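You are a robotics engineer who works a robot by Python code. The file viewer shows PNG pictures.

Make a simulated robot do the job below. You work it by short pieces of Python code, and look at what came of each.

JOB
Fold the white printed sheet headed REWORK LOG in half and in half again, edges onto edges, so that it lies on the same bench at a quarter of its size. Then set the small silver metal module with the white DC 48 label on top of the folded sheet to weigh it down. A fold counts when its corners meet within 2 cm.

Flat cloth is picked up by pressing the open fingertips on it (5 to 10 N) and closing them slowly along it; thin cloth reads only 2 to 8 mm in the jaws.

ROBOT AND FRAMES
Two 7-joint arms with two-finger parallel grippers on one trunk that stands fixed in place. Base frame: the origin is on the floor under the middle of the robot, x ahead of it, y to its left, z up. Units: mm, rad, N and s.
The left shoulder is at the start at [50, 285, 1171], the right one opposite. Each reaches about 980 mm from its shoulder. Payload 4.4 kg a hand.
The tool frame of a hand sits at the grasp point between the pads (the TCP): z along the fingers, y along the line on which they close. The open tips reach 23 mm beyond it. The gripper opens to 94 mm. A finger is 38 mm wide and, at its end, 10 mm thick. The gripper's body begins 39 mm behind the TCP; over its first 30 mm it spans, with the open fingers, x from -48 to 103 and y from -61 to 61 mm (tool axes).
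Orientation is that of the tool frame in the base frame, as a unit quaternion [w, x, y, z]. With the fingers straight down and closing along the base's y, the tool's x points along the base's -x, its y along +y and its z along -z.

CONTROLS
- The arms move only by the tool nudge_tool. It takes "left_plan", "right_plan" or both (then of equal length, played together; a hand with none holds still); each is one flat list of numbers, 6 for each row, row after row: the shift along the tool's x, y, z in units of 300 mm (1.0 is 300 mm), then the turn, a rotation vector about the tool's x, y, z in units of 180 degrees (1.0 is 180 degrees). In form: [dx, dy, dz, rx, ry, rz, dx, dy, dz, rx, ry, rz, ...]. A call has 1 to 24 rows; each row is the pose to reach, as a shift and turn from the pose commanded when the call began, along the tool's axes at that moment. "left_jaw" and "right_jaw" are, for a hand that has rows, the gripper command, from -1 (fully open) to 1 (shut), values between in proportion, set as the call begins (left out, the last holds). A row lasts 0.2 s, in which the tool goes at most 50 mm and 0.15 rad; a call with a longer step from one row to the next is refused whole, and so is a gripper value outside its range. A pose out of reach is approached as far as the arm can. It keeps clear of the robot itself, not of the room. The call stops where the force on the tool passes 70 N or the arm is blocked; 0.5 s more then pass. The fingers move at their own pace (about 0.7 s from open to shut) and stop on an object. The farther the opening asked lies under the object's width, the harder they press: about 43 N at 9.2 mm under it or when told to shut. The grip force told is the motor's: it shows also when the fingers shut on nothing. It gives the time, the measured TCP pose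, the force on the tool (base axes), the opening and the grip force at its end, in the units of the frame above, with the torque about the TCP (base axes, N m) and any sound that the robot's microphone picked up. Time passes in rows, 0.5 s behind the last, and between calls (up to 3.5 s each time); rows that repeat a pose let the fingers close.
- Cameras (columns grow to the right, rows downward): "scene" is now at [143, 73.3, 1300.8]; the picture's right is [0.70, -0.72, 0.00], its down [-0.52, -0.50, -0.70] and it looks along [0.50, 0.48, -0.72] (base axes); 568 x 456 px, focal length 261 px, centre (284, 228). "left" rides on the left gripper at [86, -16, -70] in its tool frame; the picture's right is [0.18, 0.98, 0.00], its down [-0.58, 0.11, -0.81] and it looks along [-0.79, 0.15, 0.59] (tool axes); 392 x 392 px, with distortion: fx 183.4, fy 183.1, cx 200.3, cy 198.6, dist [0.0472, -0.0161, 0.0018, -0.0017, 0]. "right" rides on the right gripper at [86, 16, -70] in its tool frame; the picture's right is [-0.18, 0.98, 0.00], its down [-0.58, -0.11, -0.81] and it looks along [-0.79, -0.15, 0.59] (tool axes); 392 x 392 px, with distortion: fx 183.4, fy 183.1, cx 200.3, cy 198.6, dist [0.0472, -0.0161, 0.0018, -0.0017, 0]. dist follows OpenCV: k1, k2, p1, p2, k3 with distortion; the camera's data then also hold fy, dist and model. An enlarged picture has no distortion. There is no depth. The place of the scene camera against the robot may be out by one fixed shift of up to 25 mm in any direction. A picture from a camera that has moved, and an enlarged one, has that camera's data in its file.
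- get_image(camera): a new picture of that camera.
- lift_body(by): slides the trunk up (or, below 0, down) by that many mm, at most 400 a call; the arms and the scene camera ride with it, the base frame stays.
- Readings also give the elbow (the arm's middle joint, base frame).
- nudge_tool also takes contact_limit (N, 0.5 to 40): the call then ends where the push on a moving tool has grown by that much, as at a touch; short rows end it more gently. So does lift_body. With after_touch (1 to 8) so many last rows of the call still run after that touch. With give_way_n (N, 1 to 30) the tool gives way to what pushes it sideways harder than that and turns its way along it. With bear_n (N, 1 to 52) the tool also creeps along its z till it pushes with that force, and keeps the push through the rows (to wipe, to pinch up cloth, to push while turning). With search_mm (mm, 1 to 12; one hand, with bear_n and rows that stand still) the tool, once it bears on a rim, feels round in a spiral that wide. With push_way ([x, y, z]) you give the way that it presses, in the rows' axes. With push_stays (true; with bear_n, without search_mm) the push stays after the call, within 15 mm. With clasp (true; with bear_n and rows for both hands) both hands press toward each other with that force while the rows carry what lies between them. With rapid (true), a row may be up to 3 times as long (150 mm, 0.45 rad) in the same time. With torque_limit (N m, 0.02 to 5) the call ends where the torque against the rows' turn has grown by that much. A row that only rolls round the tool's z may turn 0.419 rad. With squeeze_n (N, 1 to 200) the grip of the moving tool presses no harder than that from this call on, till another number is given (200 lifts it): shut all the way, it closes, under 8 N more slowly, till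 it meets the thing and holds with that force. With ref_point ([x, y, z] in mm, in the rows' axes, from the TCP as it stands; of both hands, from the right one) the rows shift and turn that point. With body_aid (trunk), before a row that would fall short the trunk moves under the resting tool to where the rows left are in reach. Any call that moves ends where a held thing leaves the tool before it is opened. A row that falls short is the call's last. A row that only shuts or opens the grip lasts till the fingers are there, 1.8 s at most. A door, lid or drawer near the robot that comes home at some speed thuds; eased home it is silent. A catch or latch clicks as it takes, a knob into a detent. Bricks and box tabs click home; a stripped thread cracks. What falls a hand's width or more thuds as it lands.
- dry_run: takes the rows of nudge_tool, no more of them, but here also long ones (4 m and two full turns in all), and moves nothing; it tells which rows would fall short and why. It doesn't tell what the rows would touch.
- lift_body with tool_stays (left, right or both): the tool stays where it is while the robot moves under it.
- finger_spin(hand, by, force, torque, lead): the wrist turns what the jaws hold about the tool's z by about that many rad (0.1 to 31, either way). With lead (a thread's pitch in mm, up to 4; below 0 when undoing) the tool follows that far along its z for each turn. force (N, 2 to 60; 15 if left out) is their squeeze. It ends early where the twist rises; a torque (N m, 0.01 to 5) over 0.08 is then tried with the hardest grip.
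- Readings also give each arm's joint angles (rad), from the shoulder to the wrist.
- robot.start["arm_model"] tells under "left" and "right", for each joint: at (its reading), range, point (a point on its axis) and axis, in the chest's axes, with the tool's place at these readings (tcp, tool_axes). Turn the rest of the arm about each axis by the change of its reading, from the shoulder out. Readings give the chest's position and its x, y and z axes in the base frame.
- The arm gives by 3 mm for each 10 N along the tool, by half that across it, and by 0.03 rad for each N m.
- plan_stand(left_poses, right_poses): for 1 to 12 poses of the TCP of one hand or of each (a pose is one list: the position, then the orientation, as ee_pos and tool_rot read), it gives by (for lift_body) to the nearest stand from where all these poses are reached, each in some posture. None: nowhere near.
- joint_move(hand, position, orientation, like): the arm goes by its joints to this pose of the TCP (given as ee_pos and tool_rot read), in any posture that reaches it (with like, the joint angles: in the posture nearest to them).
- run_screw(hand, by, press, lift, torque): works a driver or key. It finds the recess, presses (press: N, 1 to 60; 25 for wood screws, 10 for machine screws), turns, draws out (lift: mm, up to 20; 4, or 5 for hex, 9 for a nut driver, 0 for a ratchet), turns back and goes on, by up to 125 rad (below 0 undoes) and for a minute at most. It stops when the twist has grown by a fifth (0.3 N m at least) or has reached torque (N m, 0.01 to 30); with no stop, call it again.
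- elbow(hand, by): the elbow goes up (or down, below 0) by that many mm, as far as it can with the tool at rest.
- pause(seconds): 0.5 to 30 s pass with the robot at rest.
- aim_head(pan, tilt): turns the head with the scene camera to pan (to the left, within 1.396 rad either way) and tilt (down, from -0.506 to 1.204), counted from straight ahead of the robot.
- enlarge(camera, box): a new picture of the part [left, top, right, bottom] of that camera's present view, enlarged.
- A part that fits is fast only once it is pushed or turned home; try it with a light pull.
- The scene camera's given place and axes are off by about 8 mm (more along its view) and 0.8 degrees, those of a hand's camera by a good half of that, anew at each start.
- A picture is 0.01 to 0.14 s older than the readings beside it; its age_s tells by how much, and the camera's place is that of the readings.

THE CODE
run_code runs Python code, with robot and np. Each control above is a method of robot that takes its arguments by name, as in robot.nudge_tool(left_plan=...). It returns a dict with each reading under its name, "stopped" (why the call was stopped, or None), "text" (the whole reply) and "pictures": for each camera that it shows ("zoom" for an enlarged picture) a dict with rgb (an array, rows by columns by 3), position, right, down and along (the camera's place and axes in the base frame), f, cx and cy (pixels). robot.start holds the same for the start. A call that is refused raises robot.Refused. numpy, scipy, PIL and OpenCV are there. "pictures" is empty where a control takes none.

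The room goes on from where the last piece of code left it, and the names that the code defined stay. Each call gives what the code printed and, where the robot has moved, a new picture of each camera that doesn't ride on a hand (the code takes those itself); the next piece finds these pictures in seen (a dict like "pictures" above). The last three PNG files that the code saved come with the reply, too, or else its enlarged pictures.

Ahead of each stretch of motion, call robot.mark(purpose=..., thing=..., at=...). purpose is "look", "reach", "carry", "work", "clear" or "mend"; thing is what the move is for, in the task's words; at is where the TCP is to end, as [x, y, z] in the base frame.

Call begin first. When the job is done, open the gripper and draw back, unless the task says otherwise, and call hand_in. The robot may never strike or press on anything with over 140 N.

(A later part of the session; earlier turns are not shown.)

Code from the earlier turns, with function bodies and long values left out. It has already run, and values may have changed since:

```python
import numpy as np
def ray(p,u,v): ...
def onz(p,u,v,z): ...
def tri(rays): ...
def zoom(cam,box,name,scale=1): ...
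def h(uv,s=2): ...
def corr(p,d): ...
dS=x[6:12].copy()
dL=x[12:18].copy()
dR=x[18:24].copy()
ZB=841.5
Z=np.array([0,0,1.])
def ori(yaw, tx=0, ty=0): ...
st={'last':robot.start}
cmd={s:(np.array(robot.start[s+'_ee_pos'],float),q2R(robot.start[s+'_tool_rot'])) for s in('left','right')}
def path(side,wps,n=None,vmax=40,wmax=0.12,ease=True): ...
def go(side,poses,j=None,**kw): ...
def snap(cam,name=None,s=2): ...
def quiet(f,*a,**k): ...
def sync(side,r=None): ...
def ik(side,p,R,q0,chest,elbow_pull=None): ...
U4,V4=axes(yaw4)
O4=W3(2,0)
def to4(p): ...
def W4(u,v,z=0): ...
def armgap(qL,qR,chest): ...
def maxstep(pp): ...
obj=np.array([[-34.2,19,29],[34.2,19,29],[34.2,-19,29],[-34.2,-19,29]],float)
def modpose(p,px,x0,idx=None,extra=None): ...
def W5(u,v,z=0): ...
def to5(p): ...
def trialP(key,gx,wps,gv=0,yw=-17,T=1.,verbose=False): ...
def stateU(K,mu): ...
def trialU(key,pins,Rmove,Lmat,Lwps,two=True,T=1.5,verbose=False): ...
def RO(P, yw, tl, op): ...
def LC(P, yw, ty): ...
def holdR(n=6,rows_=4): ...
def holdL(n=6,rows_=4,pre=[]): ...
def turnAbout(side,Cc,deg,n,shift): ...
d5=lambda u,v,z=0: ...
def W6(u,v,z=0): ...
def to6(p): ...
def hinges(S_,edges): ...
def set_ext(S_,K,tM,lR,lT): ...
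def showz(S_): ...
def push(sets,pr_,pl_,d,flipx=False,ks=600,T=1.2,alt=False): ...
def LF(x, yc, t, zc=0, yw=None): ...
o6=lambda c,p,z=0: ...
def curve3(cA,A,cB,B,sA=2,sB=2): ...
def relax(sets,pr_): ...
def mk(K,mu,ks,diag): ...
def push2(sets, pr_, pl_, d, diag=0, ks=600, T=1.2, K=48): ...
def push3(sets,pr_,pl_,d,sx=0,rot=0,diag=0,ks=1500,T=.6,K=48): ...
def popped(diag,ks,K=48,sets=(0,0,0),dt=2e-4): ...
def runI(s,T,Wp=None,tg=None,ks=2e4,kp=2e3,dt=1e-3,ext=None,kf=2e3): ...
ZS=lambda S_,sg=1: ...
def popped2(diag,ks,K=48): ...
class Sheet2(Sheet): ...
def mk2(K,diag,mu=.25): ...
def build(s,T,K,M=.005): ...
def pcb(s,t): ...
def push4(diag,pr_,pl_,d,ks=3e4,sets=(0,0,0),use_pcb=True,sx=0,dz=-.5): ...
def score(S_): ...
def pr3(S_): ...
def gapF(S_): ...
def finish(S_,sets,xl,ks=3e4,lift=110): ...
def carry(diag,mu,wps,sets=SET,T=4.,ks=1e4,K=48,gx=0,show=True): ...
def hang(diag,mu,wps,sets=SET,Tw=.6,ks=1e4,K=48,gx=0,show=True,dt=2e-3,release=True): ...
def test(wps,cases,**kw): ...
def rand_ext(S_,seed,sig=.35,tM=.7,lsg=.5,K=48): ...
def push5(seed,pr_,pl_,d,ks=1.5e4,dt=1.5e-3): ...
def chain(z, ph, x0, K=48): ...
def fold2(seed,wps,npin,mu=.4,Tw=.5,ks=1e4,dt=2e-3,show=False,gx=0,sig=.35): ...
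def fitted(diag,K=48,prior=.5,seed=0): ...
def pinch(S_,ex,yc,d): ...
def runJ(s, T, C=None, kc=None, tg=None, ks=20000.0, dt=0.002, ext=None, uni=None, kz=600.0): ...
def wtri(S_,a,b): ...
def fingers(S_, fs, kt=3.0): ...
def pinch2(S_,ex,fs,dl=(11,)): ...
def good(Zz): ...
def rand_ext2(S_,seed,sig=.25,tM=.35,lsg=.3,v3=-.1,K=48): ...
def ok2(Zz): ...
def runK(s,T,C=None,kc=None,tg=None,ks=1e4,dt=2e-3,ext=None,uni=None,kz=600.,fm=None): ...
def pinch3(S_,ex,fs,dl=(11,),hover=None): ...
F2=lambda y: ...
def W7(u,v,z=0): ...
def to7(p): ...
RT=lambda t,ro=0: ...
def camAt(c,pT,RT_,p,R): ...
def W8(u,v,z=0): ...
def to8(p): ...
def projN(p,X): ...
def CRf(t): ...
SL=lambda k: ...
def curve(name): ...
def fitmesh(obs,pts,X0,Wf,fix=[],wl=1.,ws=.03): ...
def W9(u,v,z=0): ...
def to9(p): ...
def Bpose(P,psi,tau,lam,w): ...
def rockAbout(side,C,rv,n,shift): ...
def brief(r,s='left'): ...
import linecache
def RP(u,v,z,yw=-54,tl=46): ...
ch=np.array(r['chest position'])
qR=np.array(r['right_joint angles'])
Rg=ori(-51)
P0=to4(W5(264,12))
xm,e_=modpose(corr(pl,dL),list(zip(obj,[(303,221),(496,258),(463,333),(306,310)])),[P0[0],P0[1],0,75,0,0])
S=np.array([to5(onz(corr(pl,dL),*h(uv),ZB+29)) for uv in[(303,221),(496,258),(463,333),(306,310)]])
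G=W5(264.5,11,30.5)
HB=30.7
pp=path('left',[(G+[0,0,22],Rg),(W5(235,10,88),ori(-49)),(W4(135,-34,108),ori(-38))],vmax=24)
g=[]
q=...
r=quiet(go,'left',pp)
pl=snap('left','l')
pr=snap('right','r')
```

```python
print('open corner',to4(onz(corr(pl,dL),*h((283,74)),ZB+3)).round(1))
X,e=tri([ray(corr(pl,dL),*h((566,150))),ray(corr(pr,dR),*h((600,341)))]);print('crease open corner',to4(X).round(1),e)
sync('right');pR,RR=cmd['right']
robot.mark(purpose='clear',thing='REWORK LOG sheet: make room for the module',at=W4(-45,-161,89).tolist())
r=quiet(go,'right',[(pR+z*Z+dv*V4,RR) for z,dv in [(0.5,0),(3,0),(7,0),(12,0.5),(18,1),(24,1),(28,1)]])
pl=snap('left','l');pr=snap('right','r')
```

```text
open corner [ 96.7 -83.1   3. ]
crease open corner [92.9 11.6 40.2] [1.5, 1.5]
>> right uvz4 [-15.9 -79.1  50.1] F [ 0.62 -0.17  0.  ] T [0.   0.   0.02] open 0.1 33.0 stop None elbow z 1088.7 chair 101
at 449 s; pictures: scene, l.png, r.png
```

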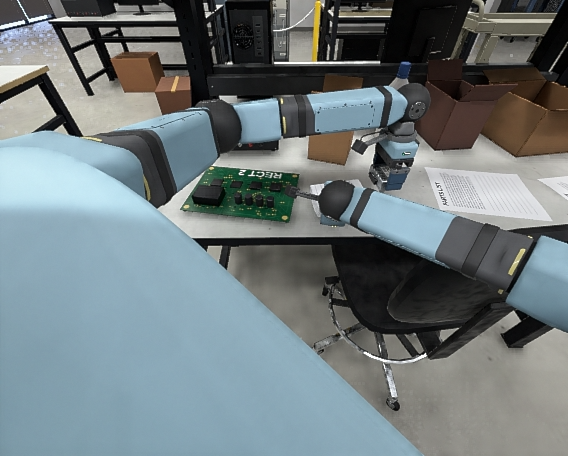

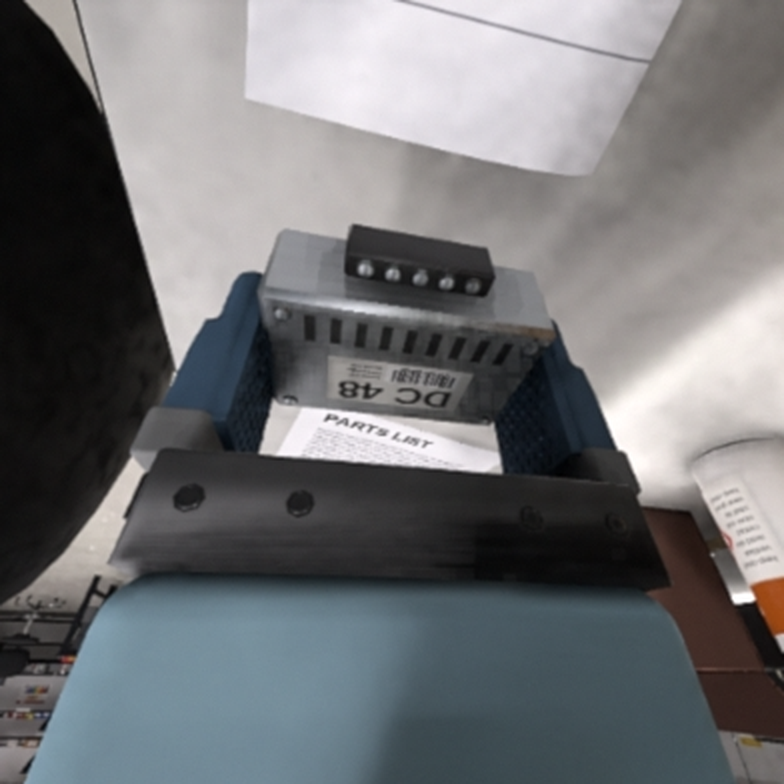

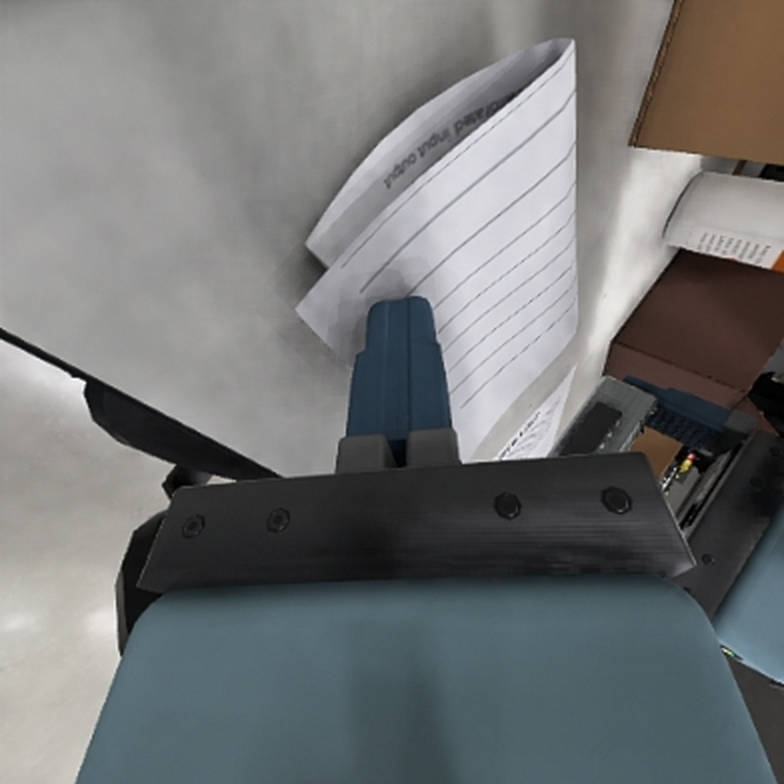

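```python
zr=zoom('right',[135,5,315,185],'zr',2)
zr2=zoom('right',[235,5,305,75],'zr2',2)
zs=zoom('scene',[295,170,375,235],'zs',2)
```

```text
at 449 s; pictures: zr.png, zr2.png, zs.png
```

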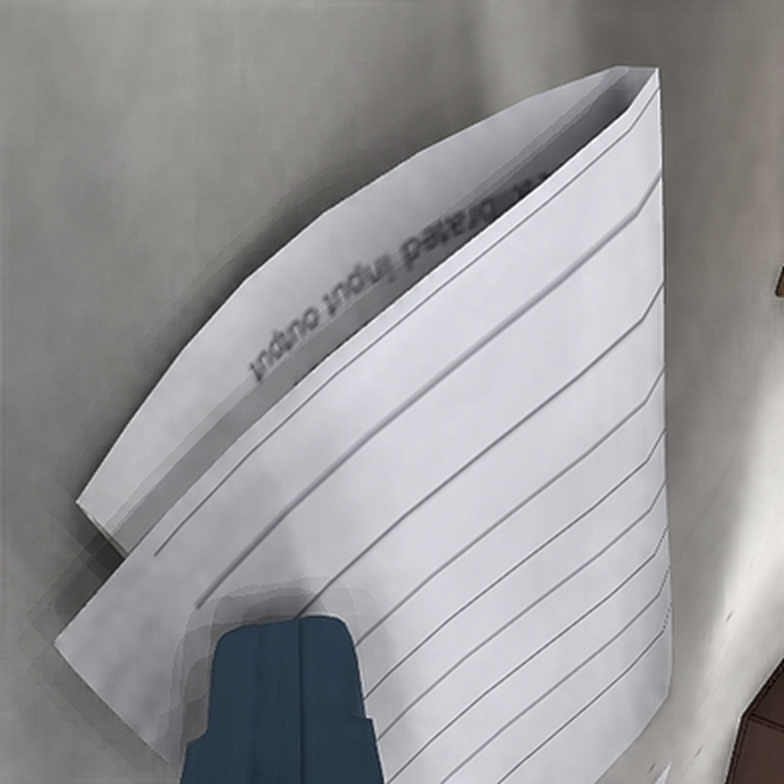

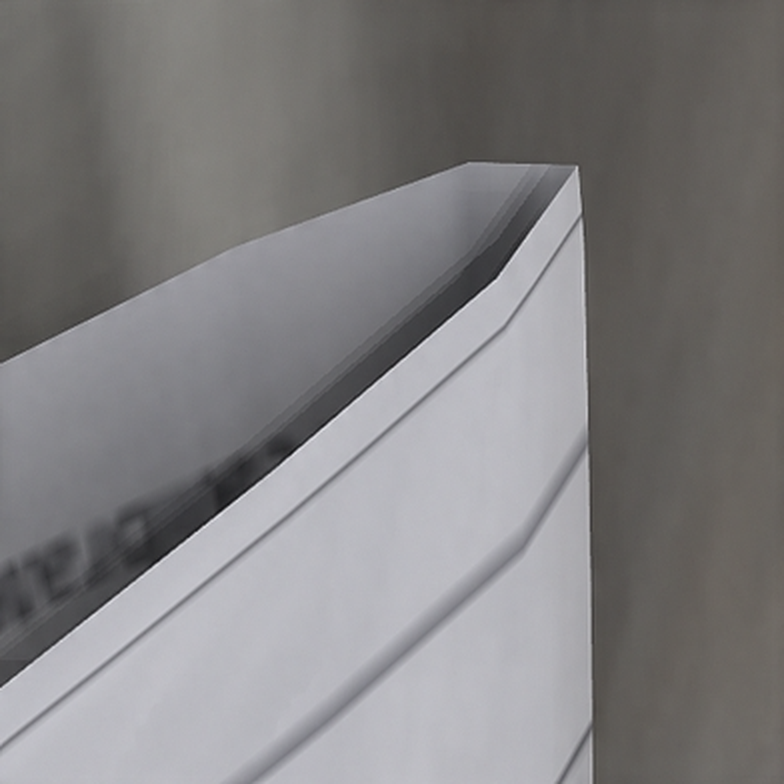

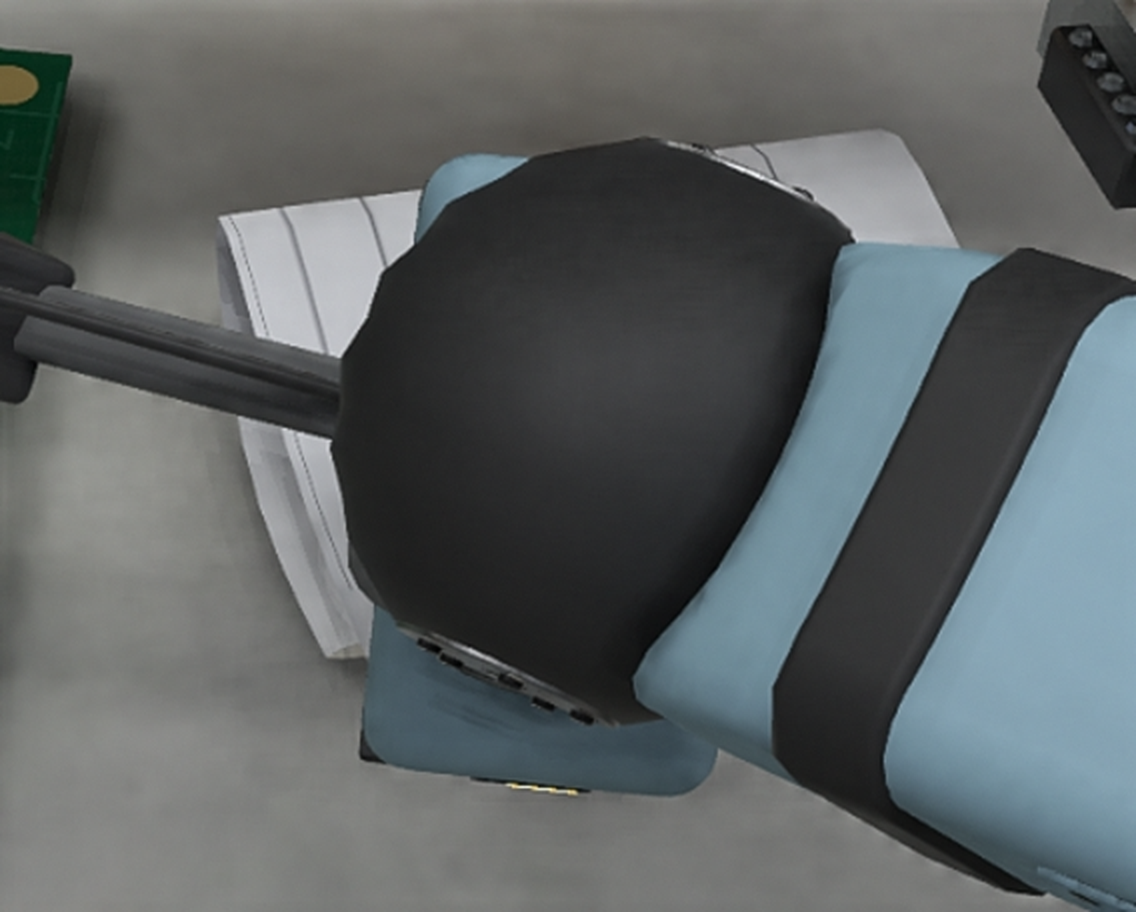

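```python
zrc=corr(zr,dR);zsc=corr(zs,dS);plc=corr(pl,dL);prc=corr(pr,dR)
A_,e=tri([ray(zrc,*h((77,502))),ray(zsc,*h((326,657)))]);print('lower corner',to4(A_).round(1),e)
B_,e=tri([ray(zrc,*h((658,69))),ray(zsc,*h((218,217)))]);print('crease top',to4(B_).round(1),e)
C_,e=tri([ray(zsc,*h((885,130))),ray(plc,*h((592,175)))]);print('crease open end',to4(C_).round(1),e)
def onu(p,uv,u):
    o,d=ray(p,*h(uv)); t=(u-(o-O4)@U4)/(d@U4); return to4(o+t*d)
for u in (-37,-41):
  prev=None
  for uv in[(77,502),(130,425),(183,350),(243,282),(328,211),(420,153),(531,97),(617,66),(658,69),(627,110),(480,235),(330,357),(190,498),(55,642)]:
    q=onu(zrc,uv,u);print(uv,q.round(1),None if prev is None else np.linalg.norm(q-prev).round(1));prev=q
print('top open corner',[to4(onz(plc,*h((246,98)),ZB+z)).round(1) for z in (10,20,30)])
```

```text
lower corner [-39.3 -62.2   5.8] [1.7, 1.7]
crease top [-40.1  22.7  44. ] [1.9, 1.9]
crease open end [92.9 19.2 53.2] [0.9, 0.9]
(77, 502) [-37.  -61.2  -0.5] None
(130, 425) [-37.  -46.6  -2. ] 14.7
(183, 350) [-37.  -31.8  -3.2] 14.8
(243, 282) [-37.  -17.8  -1.8] 14.1
(328, 211) [-37.   -2.7   4. ] 16.2
(420, 153) [-37.    9.5  12.8] 15.0
(531, 97) [-37.   20.5  24.4] 16.0
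(617, 66) [-37.   26.1  34.1] 11.2
(658, 69) [-37.   25.4  40.4] 6.3
(627, 110) [-37.   18.2  40.4] 7.2
(480, 235) [-37.   -4.2  32.9] 23.6
(330, 357) [-37.  -27.3  24.2] 24.7
(190, 498) [-37.  -53.9  19.1] 27.1
(55, 642) [-37.  -81.   15.2] 27.3
(77, 502) [-41.  -62.8   5.5] None
(130, 425) [-41.  -49.    4.1] 13.9
(183, 350) [-41.  -35.1   3. ] 14.0
(243, 282) [-41.  -21.8   4.3] 13.3
(328, 211) [-41.   -7.5   9.8] 15.3
(420, 153) [-41.    4.   18.1] 14.2
(531, 97) [-41.   14.4  29. ] 15.2
(617, 66) [-41.   19.7  38.2] 10.6
(658, 69) [-41.   19.   44.2] 6.0
(627, 110) [-41.   12.3  44.2] 6.8
(480, 235) [-41.   -8.9  37.1] 22.3
(330, 357) [-41.  -30.8  28.9] 23.4
(190, 498) [-41.  -55.9  24.1] 25.6
(55, 642) [-41.  -81.5  20.4] 25.8
top open corner [array([103.9, -95.1,  10. ]), array([100.8, -92.1,  20. ]), array([ 97.6, -89.1,  30. ])]
at 449 s; pictures: none, as the robot has not moved
```

```python
pR,RR=cmd['right']
r=quiet(go,'right',[(pR+z*Z+dv*V4,RR) for z,dv in [(4,0),(10,0),(16,0),(22,0),(27,-1),(30,-2)]])
pl=snap('left','l');pr=snap('right','r')
```

```text
>> right uvz4 [-16.8 -80.8  79.4] F [ 0.32 -0.26 -0.5 ] T [0.016 0.012 0.01 ] open 0.1 33.2 stop None elbow z 1104.1 chair 113
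at 450 s; pictures: scene, l.png, r.png
```

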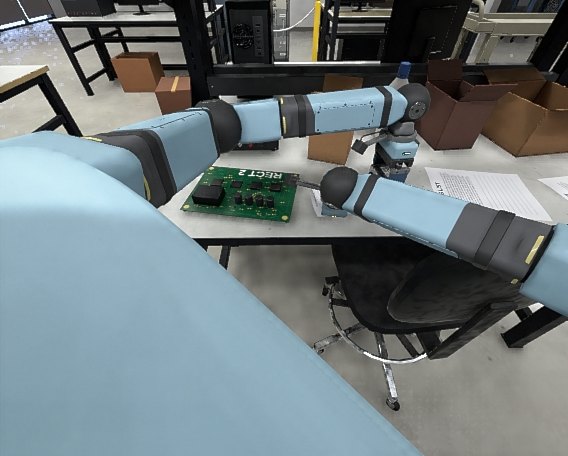

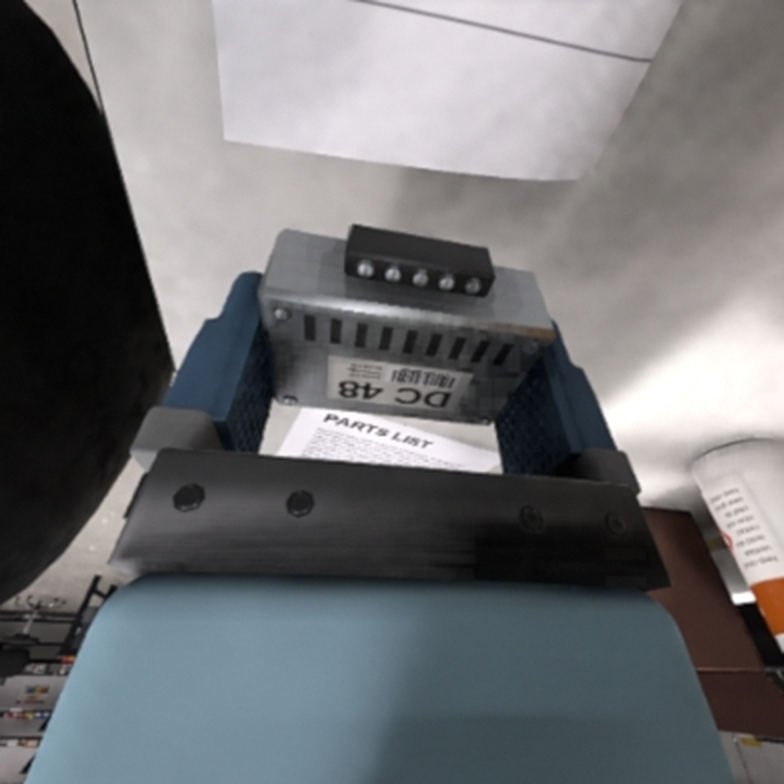

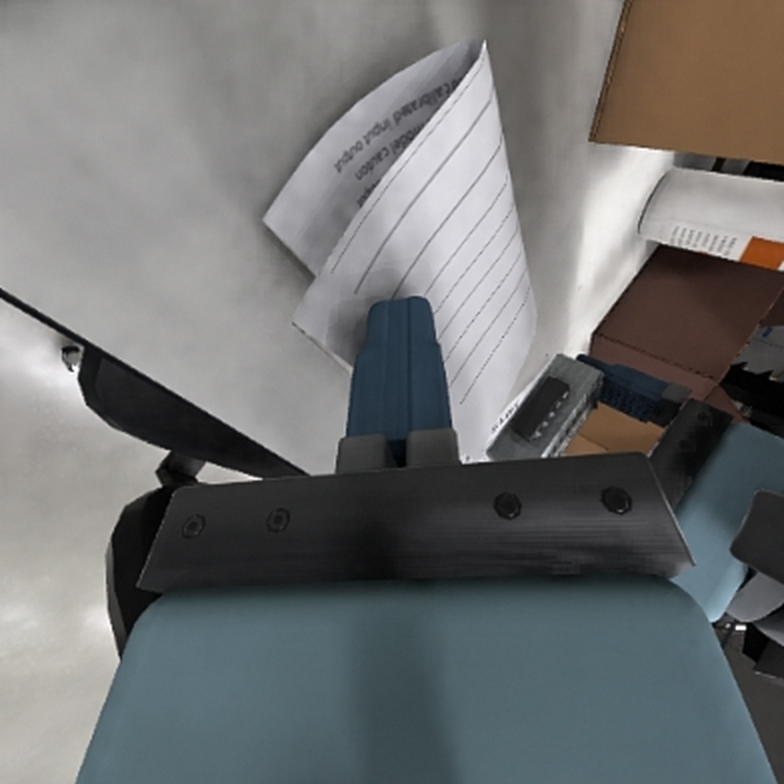

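```python
prc=corr(pr,dR);plc=corr(pl,dL)
for u in (-38,-41):
    print([onu(prc,uv,u).round(1) for uv in[(263,220),(470,42),(486,41),(292,322)]])
print('top open corner',[to4(onz(plc,*h((224,139)),ZB+z)).round(1) for z in (30,40,50,60)])
zr=zoom('right',[120,5,300,185],'zr',2)
r=robot.pause(seconds=1.0);st['last']=r;brief(r,'right')
pl2=snap('left','l')
```

```text
[array([-38. , -60.2,   1.8]), array([-38. ,  25.2,  34.5]), array([-38. ,  25.5,  40.8]), array([-38. , -85.5,  48.5])]
[array([-41. , -61.5,   7.4]), array([-41. ,  20.4,  38.9]), array([-41. ,  20.7,  44.9]), array([-41. , -85.8,  52.2])]
top open corner [array([110.3, -98.7,  30. ]), array([106.3, -95. ,  40. ]), array([102.2, -91.4,  50. ]), array([ 98.2, -87.7,  60. ])]
>> right uvz4 [-16.8 -80.7  79.3] F [-0.11 -0.08  0.11] T [ 0.008  0.006 -0.02 ] open 0.1 33.5 stop None elbow z 1104.1 chair 113
at 451 s; pictures: scene, zr.png, l.png
```

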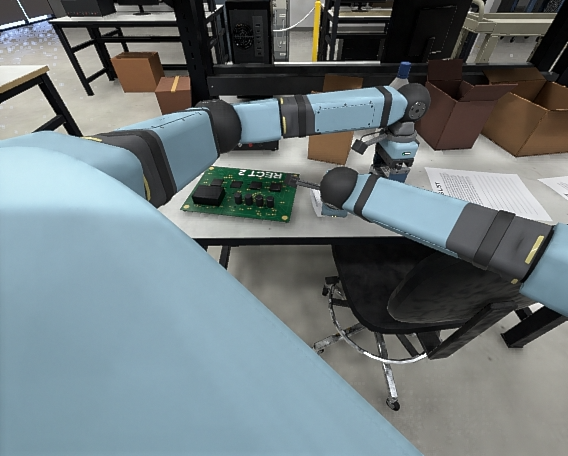

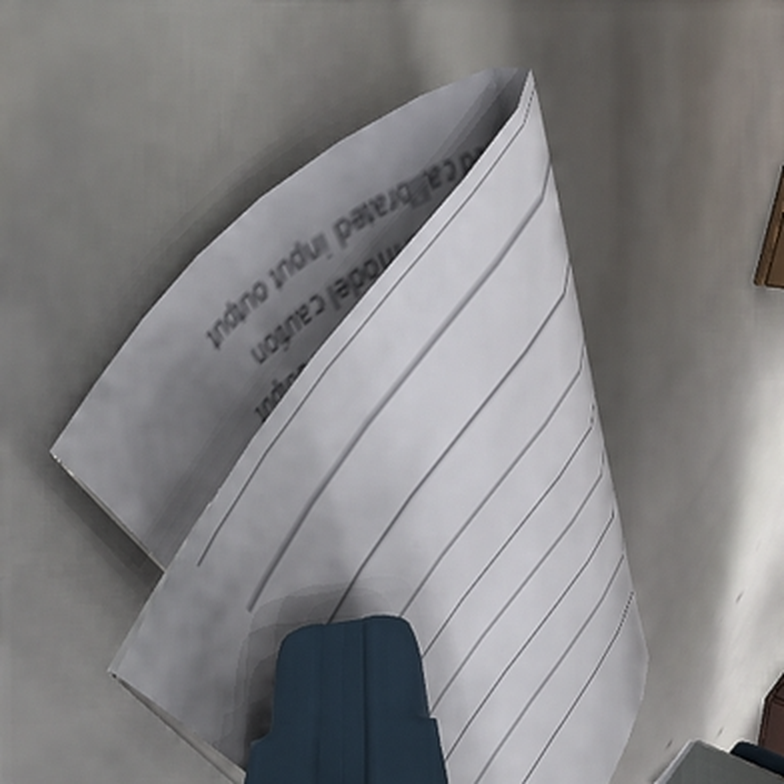

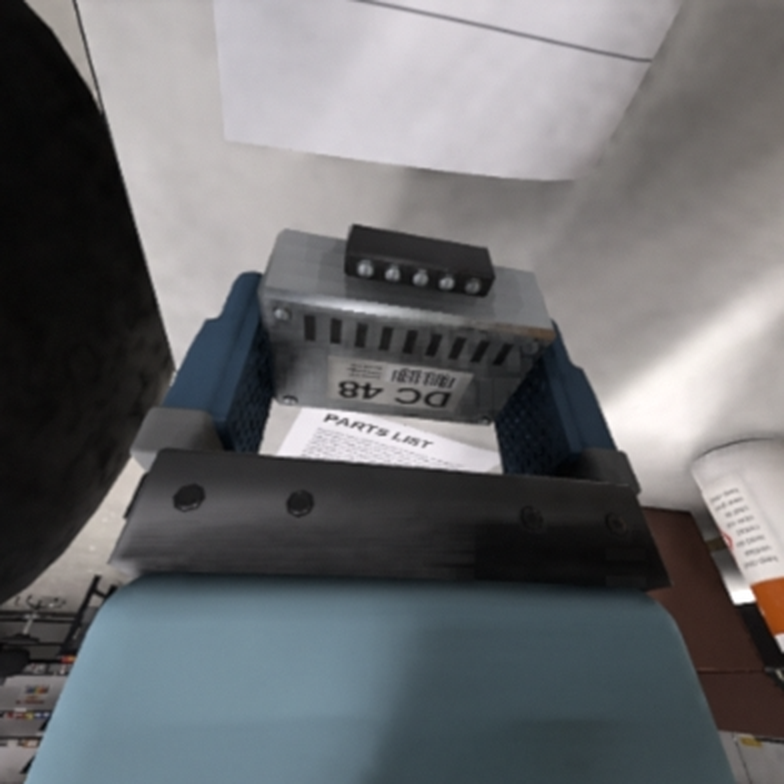

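```python
Hov=(W4(-45,-165,92),ori(-53,-44))
robot.mark(purpose='clear',thing='REWORK LOG sheet: make room for the module',at=Hov[0].tolist())
pR,RR=cmd['right']
r=quiet(go,'right',path('right',[(pR-14*V4+9*Z-3*U4,RR),Hov],vmax=18))
pl=snap('left','l');pr=snap('right','r')
zs=zoom('scene',[295,170,375,235],'zs',2)
```

```text
>> right uvz4 [ -43.4 -164.7   91.9] F [-0.19 -0.76  0.3 ] T [-0.008 -0.006  0.03 ] open 0.1 33.7 stop None elbow z 1114.5 chair 140
at 455 s; pictures: scene, l.png, r.png, zs.png
```

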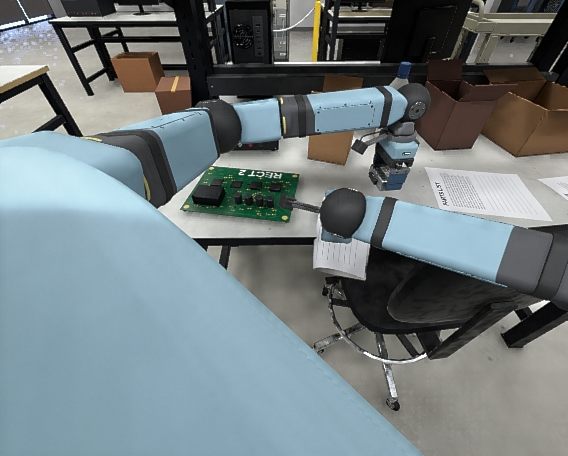

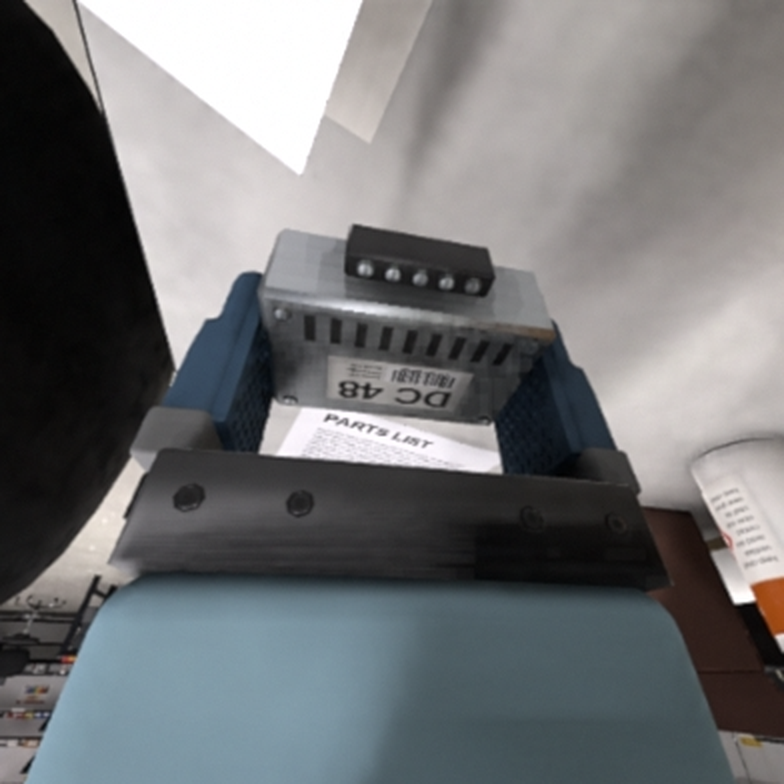

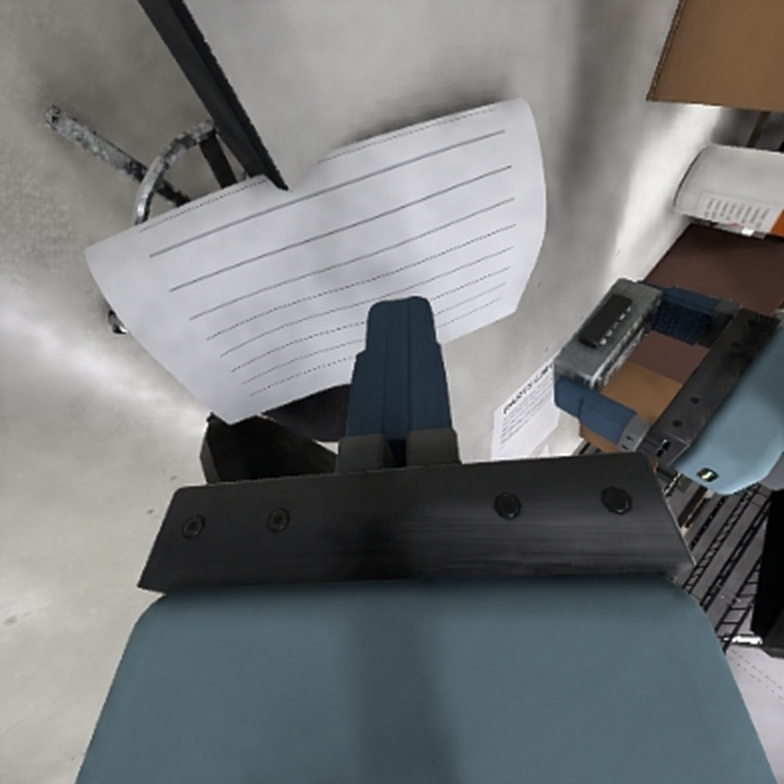

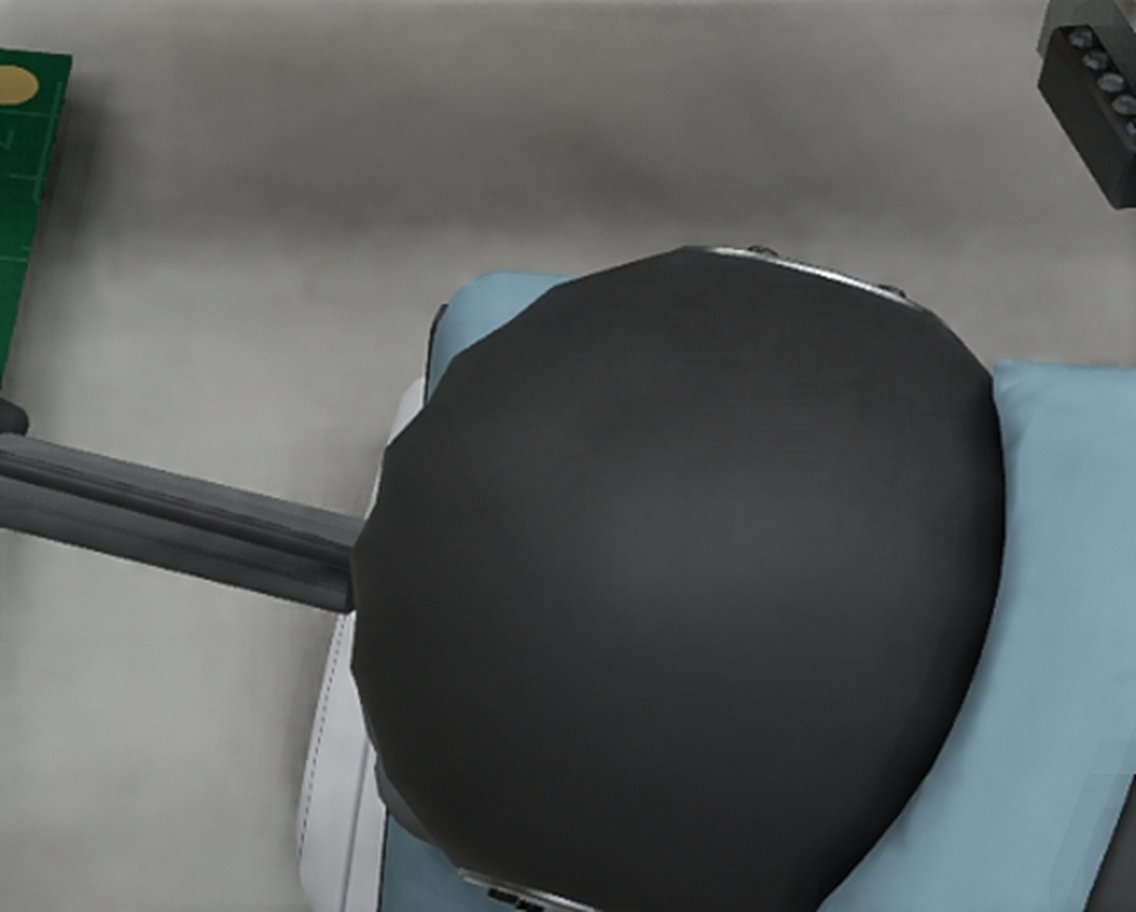

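```python
pl=snap('left','l');pr=snap('right','r')
zs=zoom('scene',[285,195,405,295],'zs',2)
```

```text
at 455 s; pictures: l.png, r.png, zs.png
```

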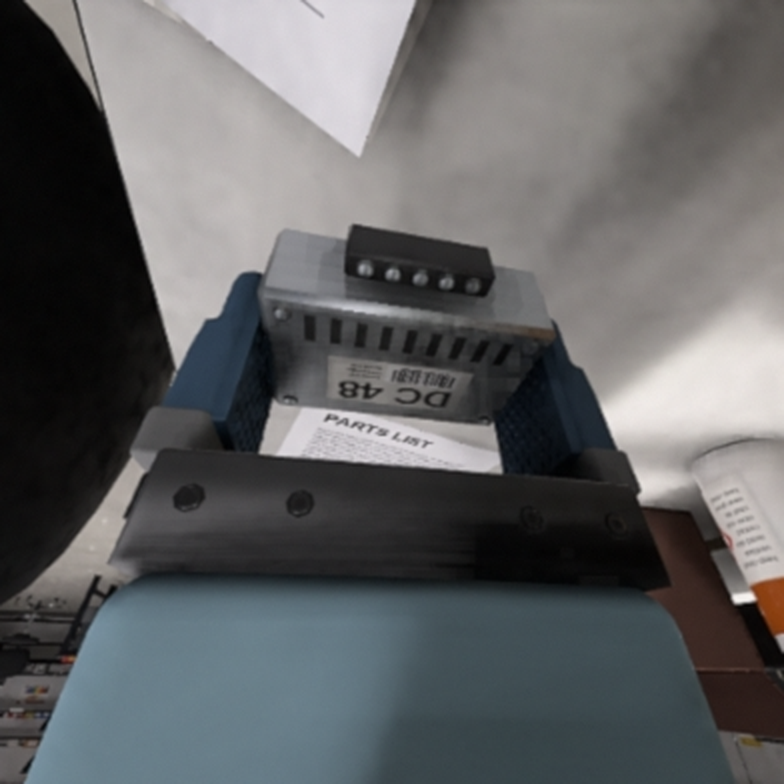

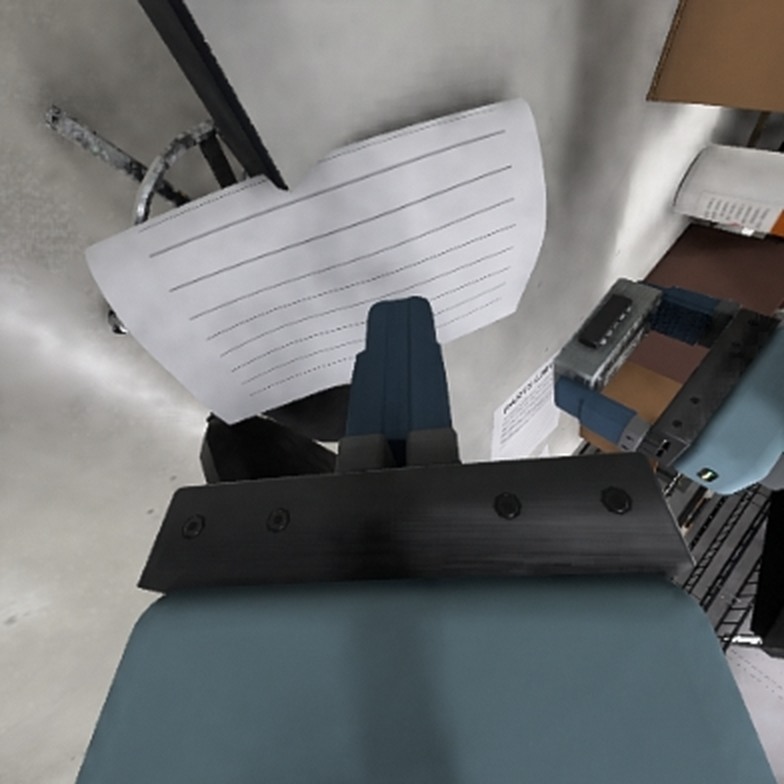

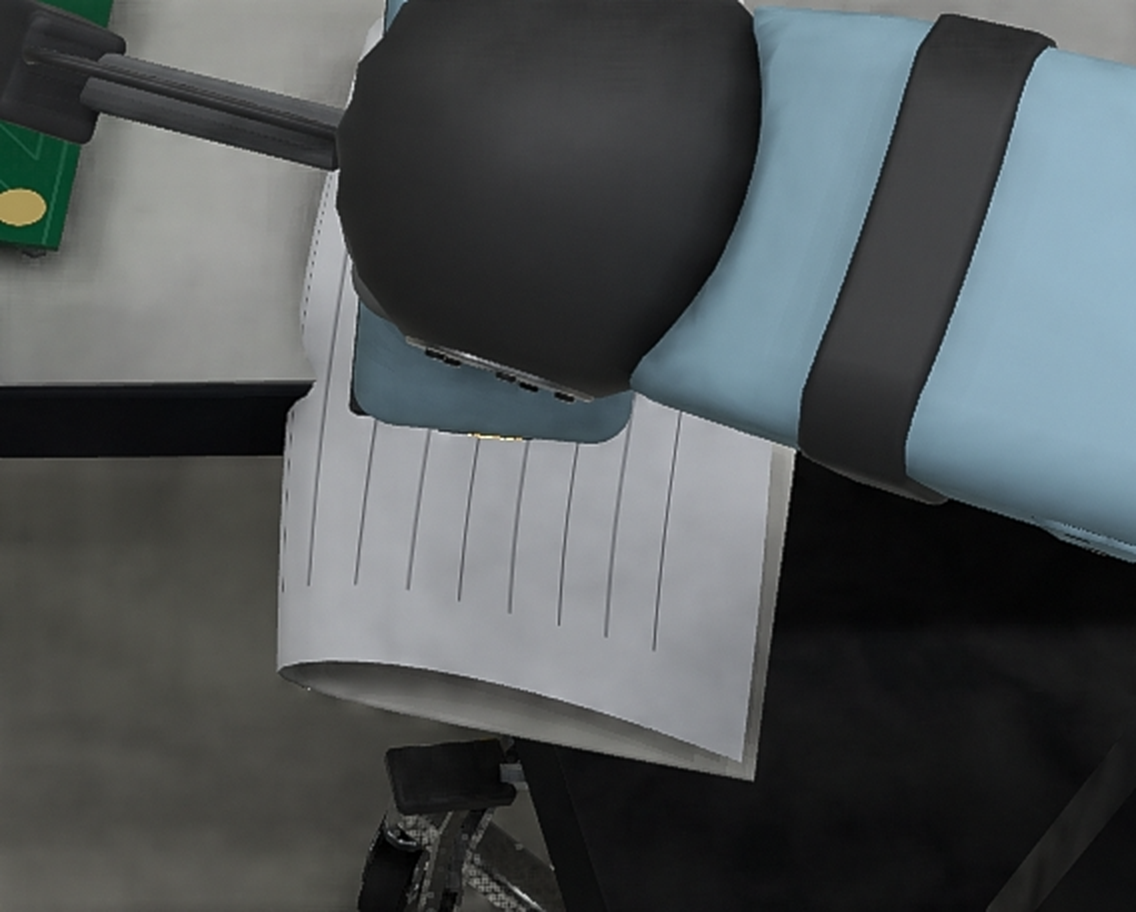

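```python
g1=robot.get_image(camera='right');print(g1['text'][:300])
print(np.abs(g1['pictures']['right']['rgb'].astype(float)-pr['rgb']).max())
prc=corr(pr,dR);plc=corr(pl,dL);zsc=corr(zs,dS)
for n,a,b in [('front crease corner',(85,250),(278,670)),('front open top',(229,425),(743,762)),('notch',(288,190),(316,381)),('l2',(150,255),(309,587)),('l3',(171,290),(356,584)),('l5',(207,339),(460,600)),('l9',(251,395),(654,650))]:
    X,e=tri([ray(prc,*h(a)),ray(zsc,*h(b))]);print(n,to4(X).round(1),to5(X).round(1),e)
X,e=tri([ray(prc,*h((516,313))),ray(plc,*h((360,156)))]);print('back open corner',to4(X).round(1),to5(X).round(1),e)
print('back crease corner',[to4(onz(prc,*h((524,98)),ZB+z)).round(1) for z in (5,15,25)])
print('l2 back',[to4(onz(prc,*h((505,131)),ZB+z)).round(1) for z in (5,15,25)])
X,e=tri([ray(prc,*h((500,298))),ray(plc,*h((324,17)))]);print('l9 back',to4(X).round(1),e)
print('edge',[to4(onz(prc,*h(uv),ZB)).round(1) for uv in[(187,0),(288,188)]],[to4(onz(plc,*h(uv),ZB)).round(1) for uv in[(78,0),(175,370)]])
print(to4(prc['position']),to4(zsc['position']))
```

```text
taken
32.0
front crease corner [ -82.8 -196.9  -26. ] [ -29.  -211.6  -26. ] [1.3, 1.3]
front open top [  25.2 -240.5  -32.4] [  86.5 -225.8  -32.4] [2.7, 2.7]
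notch [ -59.1 -130.9    6.1] [ -23.2 -141.8    6.1] [2.3, 2.3]
l2 [ -72.7 -183.7  -11. ] [ -22.7 -196.3  -11. ] [1.5, 1.5]
l3 [ -62.7 -189.5   -4.8] [ -11.5 -199.3   -4.8] [1.6, 1.6]
l5 [ -38.4 -198.4   -5.7] [  14.3 -201.6   -5.7] [1.9, 1.9]
l9 [   9.1 -214.1  -16.8] [  64.2 -204.5  -16.8] [2.0, 2.0]
back open corner [108.7 -53.8  29.9] [118.9 -23.8  29.9] [1.1, 1.1]
back crease corner [array([2.7, 7.6, 5. ]), array([-6.7, -4.9, 15. ]), array([-16.2, -17.4,  25. ])]
l2 back [array([  7.2, -10.4,   5. ]), array([ -2.5, -21.7,  15. ]), array([-12.3, -33. ,  25. ])]
l9 back [ 76.2 -65.1  29.7] [0.8, 0.8]
edge [array([-111.1, -120.1,    0. ]), array([ -59. , -129.6,    0. ])] [array([  88.6, -147. ,    0. ]), array([ 280.3, -179.3,    0. ])]
[-135.83748843 -175.661441    151.64928639] [-208.14887549 -537.40140504  472.68217197]
at 455 s; pictures: none, as the robot has not moved
```

```python
ks=sorted(int(k[4:]) for k in linecache.cache if k.startswith('code') and k[4:].isdigit());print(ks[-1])
out=''
for n in range(ks[-1]-52,ks[-1]-36):
    s=''.join(linecache.cache['code%d'%n][2])
    L=[l for l in s.split('\n') if any(k in l for k in ('quiet(','mark(','nudge_tool','def ','path(','go2','=ori','W9','W8'))and 'tri(' not in l and 'onz(' not in l]
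    out+='--- %d\n'%n+'\n'.join(l[:260] for l in L)+'\n'
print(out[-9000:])
```

```text
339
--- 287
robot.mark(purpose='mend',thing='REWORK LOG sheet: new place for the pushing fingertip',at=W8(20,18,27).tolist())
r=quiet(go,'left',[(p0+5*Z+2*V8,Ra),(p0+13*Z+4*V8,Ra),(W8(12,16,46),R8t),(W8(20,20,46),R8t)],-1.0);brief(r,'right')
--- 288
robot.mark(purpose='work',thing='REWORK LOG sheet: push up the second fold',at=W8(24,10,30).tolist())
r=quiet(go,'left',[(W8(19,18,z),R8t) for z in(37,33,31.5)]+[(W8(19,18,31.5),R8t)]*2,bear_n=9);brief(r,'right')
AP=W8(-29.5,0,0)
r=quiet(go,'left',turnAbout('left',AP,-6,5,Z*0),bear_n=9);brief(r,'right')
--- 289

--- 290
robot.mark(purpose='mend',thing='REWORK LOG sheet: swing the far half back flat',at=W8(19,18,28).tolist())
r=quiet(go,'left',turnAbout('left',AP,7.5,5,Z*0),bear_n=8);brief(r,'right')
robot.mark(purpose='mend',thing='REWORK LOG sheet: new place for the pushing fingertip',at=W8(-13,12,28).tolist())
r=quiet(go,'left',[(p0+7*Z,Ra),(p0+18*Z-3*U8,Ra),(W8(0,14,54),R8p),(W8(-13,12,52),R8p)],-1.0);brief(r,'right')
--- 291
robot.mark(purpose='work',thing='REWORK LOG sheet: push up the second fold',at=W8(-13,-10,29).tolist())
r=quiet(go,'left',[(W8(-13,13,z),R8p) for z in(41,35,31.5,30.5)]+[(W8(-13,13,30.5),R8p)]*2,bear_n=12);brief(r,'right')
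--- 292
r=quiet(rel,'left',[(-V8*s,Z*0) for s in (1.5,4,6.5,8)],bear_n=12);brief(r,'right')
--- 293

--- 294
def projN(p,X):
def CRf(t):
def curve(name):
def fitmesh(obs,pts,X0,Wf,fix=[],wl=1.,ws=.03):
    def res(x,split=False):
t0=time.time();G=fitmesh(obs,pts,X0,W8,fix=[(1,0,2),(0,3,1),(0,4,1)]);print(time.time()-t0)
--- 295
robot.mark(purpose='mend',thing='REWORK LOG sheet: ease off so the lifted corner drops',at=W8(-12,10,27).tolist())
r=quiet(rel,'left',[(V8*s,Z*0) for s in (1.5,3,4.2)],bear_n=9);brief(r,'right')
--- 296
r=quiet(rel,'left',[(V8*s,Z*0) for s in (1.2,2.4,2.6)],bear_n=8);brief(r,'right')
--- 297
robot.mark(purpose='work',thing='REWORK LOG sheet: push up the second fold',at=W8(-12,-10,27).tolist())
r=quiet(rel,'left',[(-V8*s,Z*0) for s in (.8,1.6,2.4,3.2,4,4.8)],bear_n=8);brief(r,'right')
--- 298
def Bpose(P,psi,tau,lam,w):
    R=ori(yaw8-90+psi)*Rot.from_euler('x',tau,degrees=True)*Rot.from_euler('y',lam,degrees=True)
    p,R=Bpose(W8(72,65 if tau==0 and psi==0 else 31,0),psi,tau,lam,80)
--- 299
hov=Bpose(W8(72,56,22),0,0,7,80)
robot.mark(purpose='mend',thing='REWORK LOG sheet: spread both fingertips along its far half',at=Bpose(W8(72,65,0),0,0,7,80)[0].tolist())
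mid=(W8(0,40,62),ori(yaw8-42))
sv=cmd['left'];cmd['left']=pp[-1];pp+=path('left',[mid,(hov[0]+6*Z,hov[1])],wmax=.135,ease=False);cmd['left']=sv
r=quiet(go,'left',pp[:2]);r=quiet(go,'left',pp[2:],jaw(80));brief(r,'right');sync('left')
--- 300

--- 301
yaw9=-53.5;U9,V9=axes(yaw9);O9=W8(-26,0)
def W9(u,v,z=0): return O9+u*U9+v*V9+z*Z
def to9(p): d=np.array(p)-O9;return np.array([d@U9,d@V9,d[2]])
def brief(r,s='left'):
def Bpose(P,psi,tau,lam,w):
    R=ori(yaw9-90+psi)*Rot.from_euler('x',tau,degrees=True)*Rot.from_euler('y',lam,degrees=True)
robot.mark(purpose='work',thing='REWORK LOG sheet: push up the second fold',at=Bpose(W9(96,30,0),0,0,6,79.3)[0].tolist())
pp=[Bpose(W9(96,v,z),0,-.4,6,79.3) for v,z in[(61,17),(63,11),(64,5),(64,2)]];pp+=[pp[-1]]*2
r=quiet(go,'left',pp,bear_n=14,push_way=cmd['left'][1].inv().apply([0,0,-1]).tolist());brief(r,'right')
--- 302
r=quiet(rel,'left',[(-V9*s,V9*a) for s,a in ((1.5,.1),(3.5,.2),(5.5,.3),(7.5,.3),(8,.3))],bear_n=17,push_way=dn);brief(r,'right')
at 455 s; pictures: none, as the robot has not moved
```

```python
out=''
for n in range(ks[-1]-36,ks[-1]-21):
    s=''.join(linecache.cache['code%d'%n][2])
    L=[l for l in s.split('\n') if 'tri(' not in l and 'onz(' not in l and 'zoom(' not in l and 'snap(' not in l and l.strip()]
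    out+='--- %d\n'%n+'\n'.join(l[:260] for l in L)+'\n'
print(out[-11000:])
```

```text
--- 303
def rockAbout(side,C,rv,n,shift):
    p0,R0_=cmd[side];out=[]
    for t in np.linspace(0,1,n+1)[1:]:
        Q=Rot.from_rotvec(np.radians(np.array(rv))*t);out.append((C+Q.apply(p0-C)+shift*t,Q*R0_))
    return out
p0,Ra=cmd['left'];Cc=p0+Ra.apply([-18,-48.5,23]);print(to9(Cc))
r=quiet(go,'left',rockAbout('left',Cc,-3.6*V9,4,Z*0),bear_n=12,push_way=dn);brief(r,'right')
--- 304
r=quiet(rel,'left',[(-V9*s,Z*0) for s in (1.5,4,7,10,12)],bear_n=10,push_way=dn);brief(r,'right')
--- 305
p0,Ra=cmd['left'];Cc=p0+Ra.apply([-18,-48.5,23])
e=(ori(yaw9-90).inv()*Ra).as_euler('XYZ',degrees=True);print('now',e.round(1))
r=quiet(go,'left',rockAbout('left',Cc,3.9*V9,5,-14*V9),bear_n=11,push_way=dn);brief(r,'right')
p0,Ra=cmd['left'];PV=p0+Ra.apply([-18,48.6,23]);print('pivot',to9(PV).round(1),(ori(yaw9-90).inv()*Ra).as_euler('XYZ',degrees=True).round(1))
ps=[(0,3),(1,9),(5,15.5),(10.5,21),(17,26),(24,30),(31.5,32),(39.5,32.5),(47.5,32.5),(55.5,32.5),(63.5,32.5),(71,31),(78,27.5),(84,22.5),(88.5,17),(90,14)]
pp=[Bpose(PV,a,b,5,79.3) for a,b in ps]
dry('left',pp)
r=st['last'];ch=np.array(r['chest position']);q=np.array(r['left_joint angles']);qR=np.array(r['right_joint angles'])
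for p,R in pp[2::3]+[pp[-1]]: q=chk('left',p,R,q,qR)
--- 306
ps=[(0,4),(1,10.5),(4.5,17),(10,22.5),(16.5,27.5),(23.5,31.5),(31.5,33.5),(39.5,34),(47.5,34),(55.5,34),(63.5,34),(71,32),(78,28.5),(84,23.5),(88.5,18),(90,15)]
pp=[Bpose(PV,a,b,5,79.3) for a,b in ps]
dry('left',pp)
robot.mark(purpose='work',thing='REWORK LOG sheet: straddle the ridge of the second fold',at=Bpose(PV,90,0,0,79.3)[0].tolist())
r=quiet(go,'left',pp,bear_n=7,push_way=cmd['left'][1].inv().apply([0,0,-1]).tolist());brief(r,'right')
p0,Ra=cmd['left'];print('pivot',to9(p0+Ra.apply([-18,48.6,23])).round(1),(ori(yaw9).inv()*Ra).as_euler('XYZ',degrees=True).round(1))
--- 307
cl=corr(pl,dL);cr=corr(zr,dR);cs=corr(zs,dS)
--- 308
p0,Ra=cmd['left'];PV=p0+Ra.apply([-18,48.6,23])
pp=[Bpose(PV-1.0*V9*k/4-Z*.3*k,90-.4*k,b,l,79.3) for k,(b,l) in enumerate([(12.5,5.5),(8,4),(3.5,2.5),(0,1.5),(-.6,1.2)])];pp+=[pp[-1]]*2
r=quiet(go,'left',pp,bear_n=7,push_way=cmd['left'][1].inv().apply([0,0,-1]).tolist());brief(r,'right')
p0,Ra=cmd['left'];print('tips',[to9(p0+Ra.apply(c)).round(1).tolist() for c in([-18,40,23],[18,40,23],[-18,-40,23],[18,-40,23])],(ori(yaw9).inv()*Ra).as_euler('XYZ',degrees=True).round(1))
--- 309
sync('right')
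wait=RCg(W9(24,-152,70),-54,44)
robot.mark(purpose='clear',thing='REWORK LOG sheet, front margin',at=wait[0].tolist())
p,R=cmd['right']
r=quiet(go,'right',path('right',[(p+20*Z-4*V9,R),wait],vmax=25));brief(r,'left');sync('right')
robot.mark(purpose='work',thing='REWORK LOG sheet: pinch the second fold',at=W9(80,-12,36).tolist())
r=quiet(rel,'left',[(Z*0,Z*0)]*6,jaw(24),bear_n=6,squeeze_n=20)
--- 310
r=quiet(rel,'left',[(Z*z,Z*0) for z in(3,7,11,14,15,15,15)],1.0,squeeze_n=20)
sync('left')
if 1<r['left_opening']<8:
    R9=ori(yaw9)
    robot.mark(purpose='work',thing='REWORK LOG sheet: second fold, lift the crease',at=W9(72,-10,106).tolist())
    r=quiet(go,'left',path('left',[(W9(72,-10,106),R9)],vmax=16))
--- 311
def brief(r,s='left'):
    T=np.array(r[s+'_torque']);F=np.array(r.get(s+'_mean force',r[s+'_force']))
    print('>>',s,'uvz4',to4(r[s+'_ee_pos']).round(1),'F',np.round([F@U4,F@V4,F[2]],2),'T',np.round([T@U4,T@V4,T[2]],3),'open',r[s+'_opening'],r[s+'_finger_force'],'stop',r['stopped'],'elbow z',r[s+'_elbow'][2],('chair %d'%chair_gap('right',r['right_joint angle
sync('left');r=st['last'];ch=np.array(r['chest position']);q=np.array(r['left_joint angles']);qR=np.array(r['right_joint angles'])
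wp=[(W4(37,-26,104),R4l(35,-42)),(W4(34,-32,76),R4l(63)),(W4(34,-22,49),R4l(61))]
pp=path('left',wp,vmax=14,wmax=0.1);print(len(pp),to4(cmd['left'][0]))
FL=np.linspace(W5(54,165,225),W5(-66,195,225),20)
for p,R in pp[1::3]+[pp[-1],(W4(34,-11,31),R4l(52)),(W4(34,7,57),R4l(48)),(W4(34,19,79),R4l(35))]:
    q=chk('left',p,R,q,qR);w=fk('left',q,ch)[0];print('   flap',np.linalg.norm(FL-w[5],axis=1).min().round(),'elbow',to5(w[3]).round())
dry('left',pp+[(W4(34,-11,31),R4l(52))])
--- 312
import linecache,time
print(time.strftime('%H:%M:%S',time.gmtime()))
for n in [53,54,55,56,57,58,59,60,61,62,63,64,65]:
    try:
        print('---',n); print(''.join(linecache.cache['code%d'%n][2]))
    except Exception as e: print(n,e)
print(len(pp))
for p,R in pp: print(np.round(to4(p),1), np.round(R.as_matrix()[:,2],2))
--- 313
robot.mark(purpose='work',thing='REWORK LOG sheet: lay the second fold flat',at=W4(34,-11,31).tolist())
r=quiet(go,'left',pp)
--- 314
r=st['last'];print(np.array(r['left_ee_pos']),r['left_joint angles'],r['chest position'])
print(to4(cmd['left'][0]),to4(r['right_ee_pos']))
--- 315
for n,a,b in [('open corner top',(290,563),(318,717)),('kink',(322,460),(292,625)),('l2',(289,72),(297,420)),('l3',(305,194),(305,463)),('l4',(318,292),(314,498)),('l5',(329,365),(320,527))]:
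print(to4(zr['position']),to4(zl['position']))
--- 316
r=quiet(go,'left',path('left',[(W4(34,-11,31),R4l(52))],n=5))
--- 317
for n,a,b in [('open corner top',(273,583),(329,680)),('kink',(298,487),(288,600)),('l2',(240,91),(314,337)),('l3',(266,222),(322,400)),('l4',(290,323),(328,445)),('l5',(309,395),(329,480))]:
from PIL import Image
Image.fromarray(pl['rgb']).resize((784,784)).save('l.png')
at 455 s; pictures: none, as the robot has not moved
```

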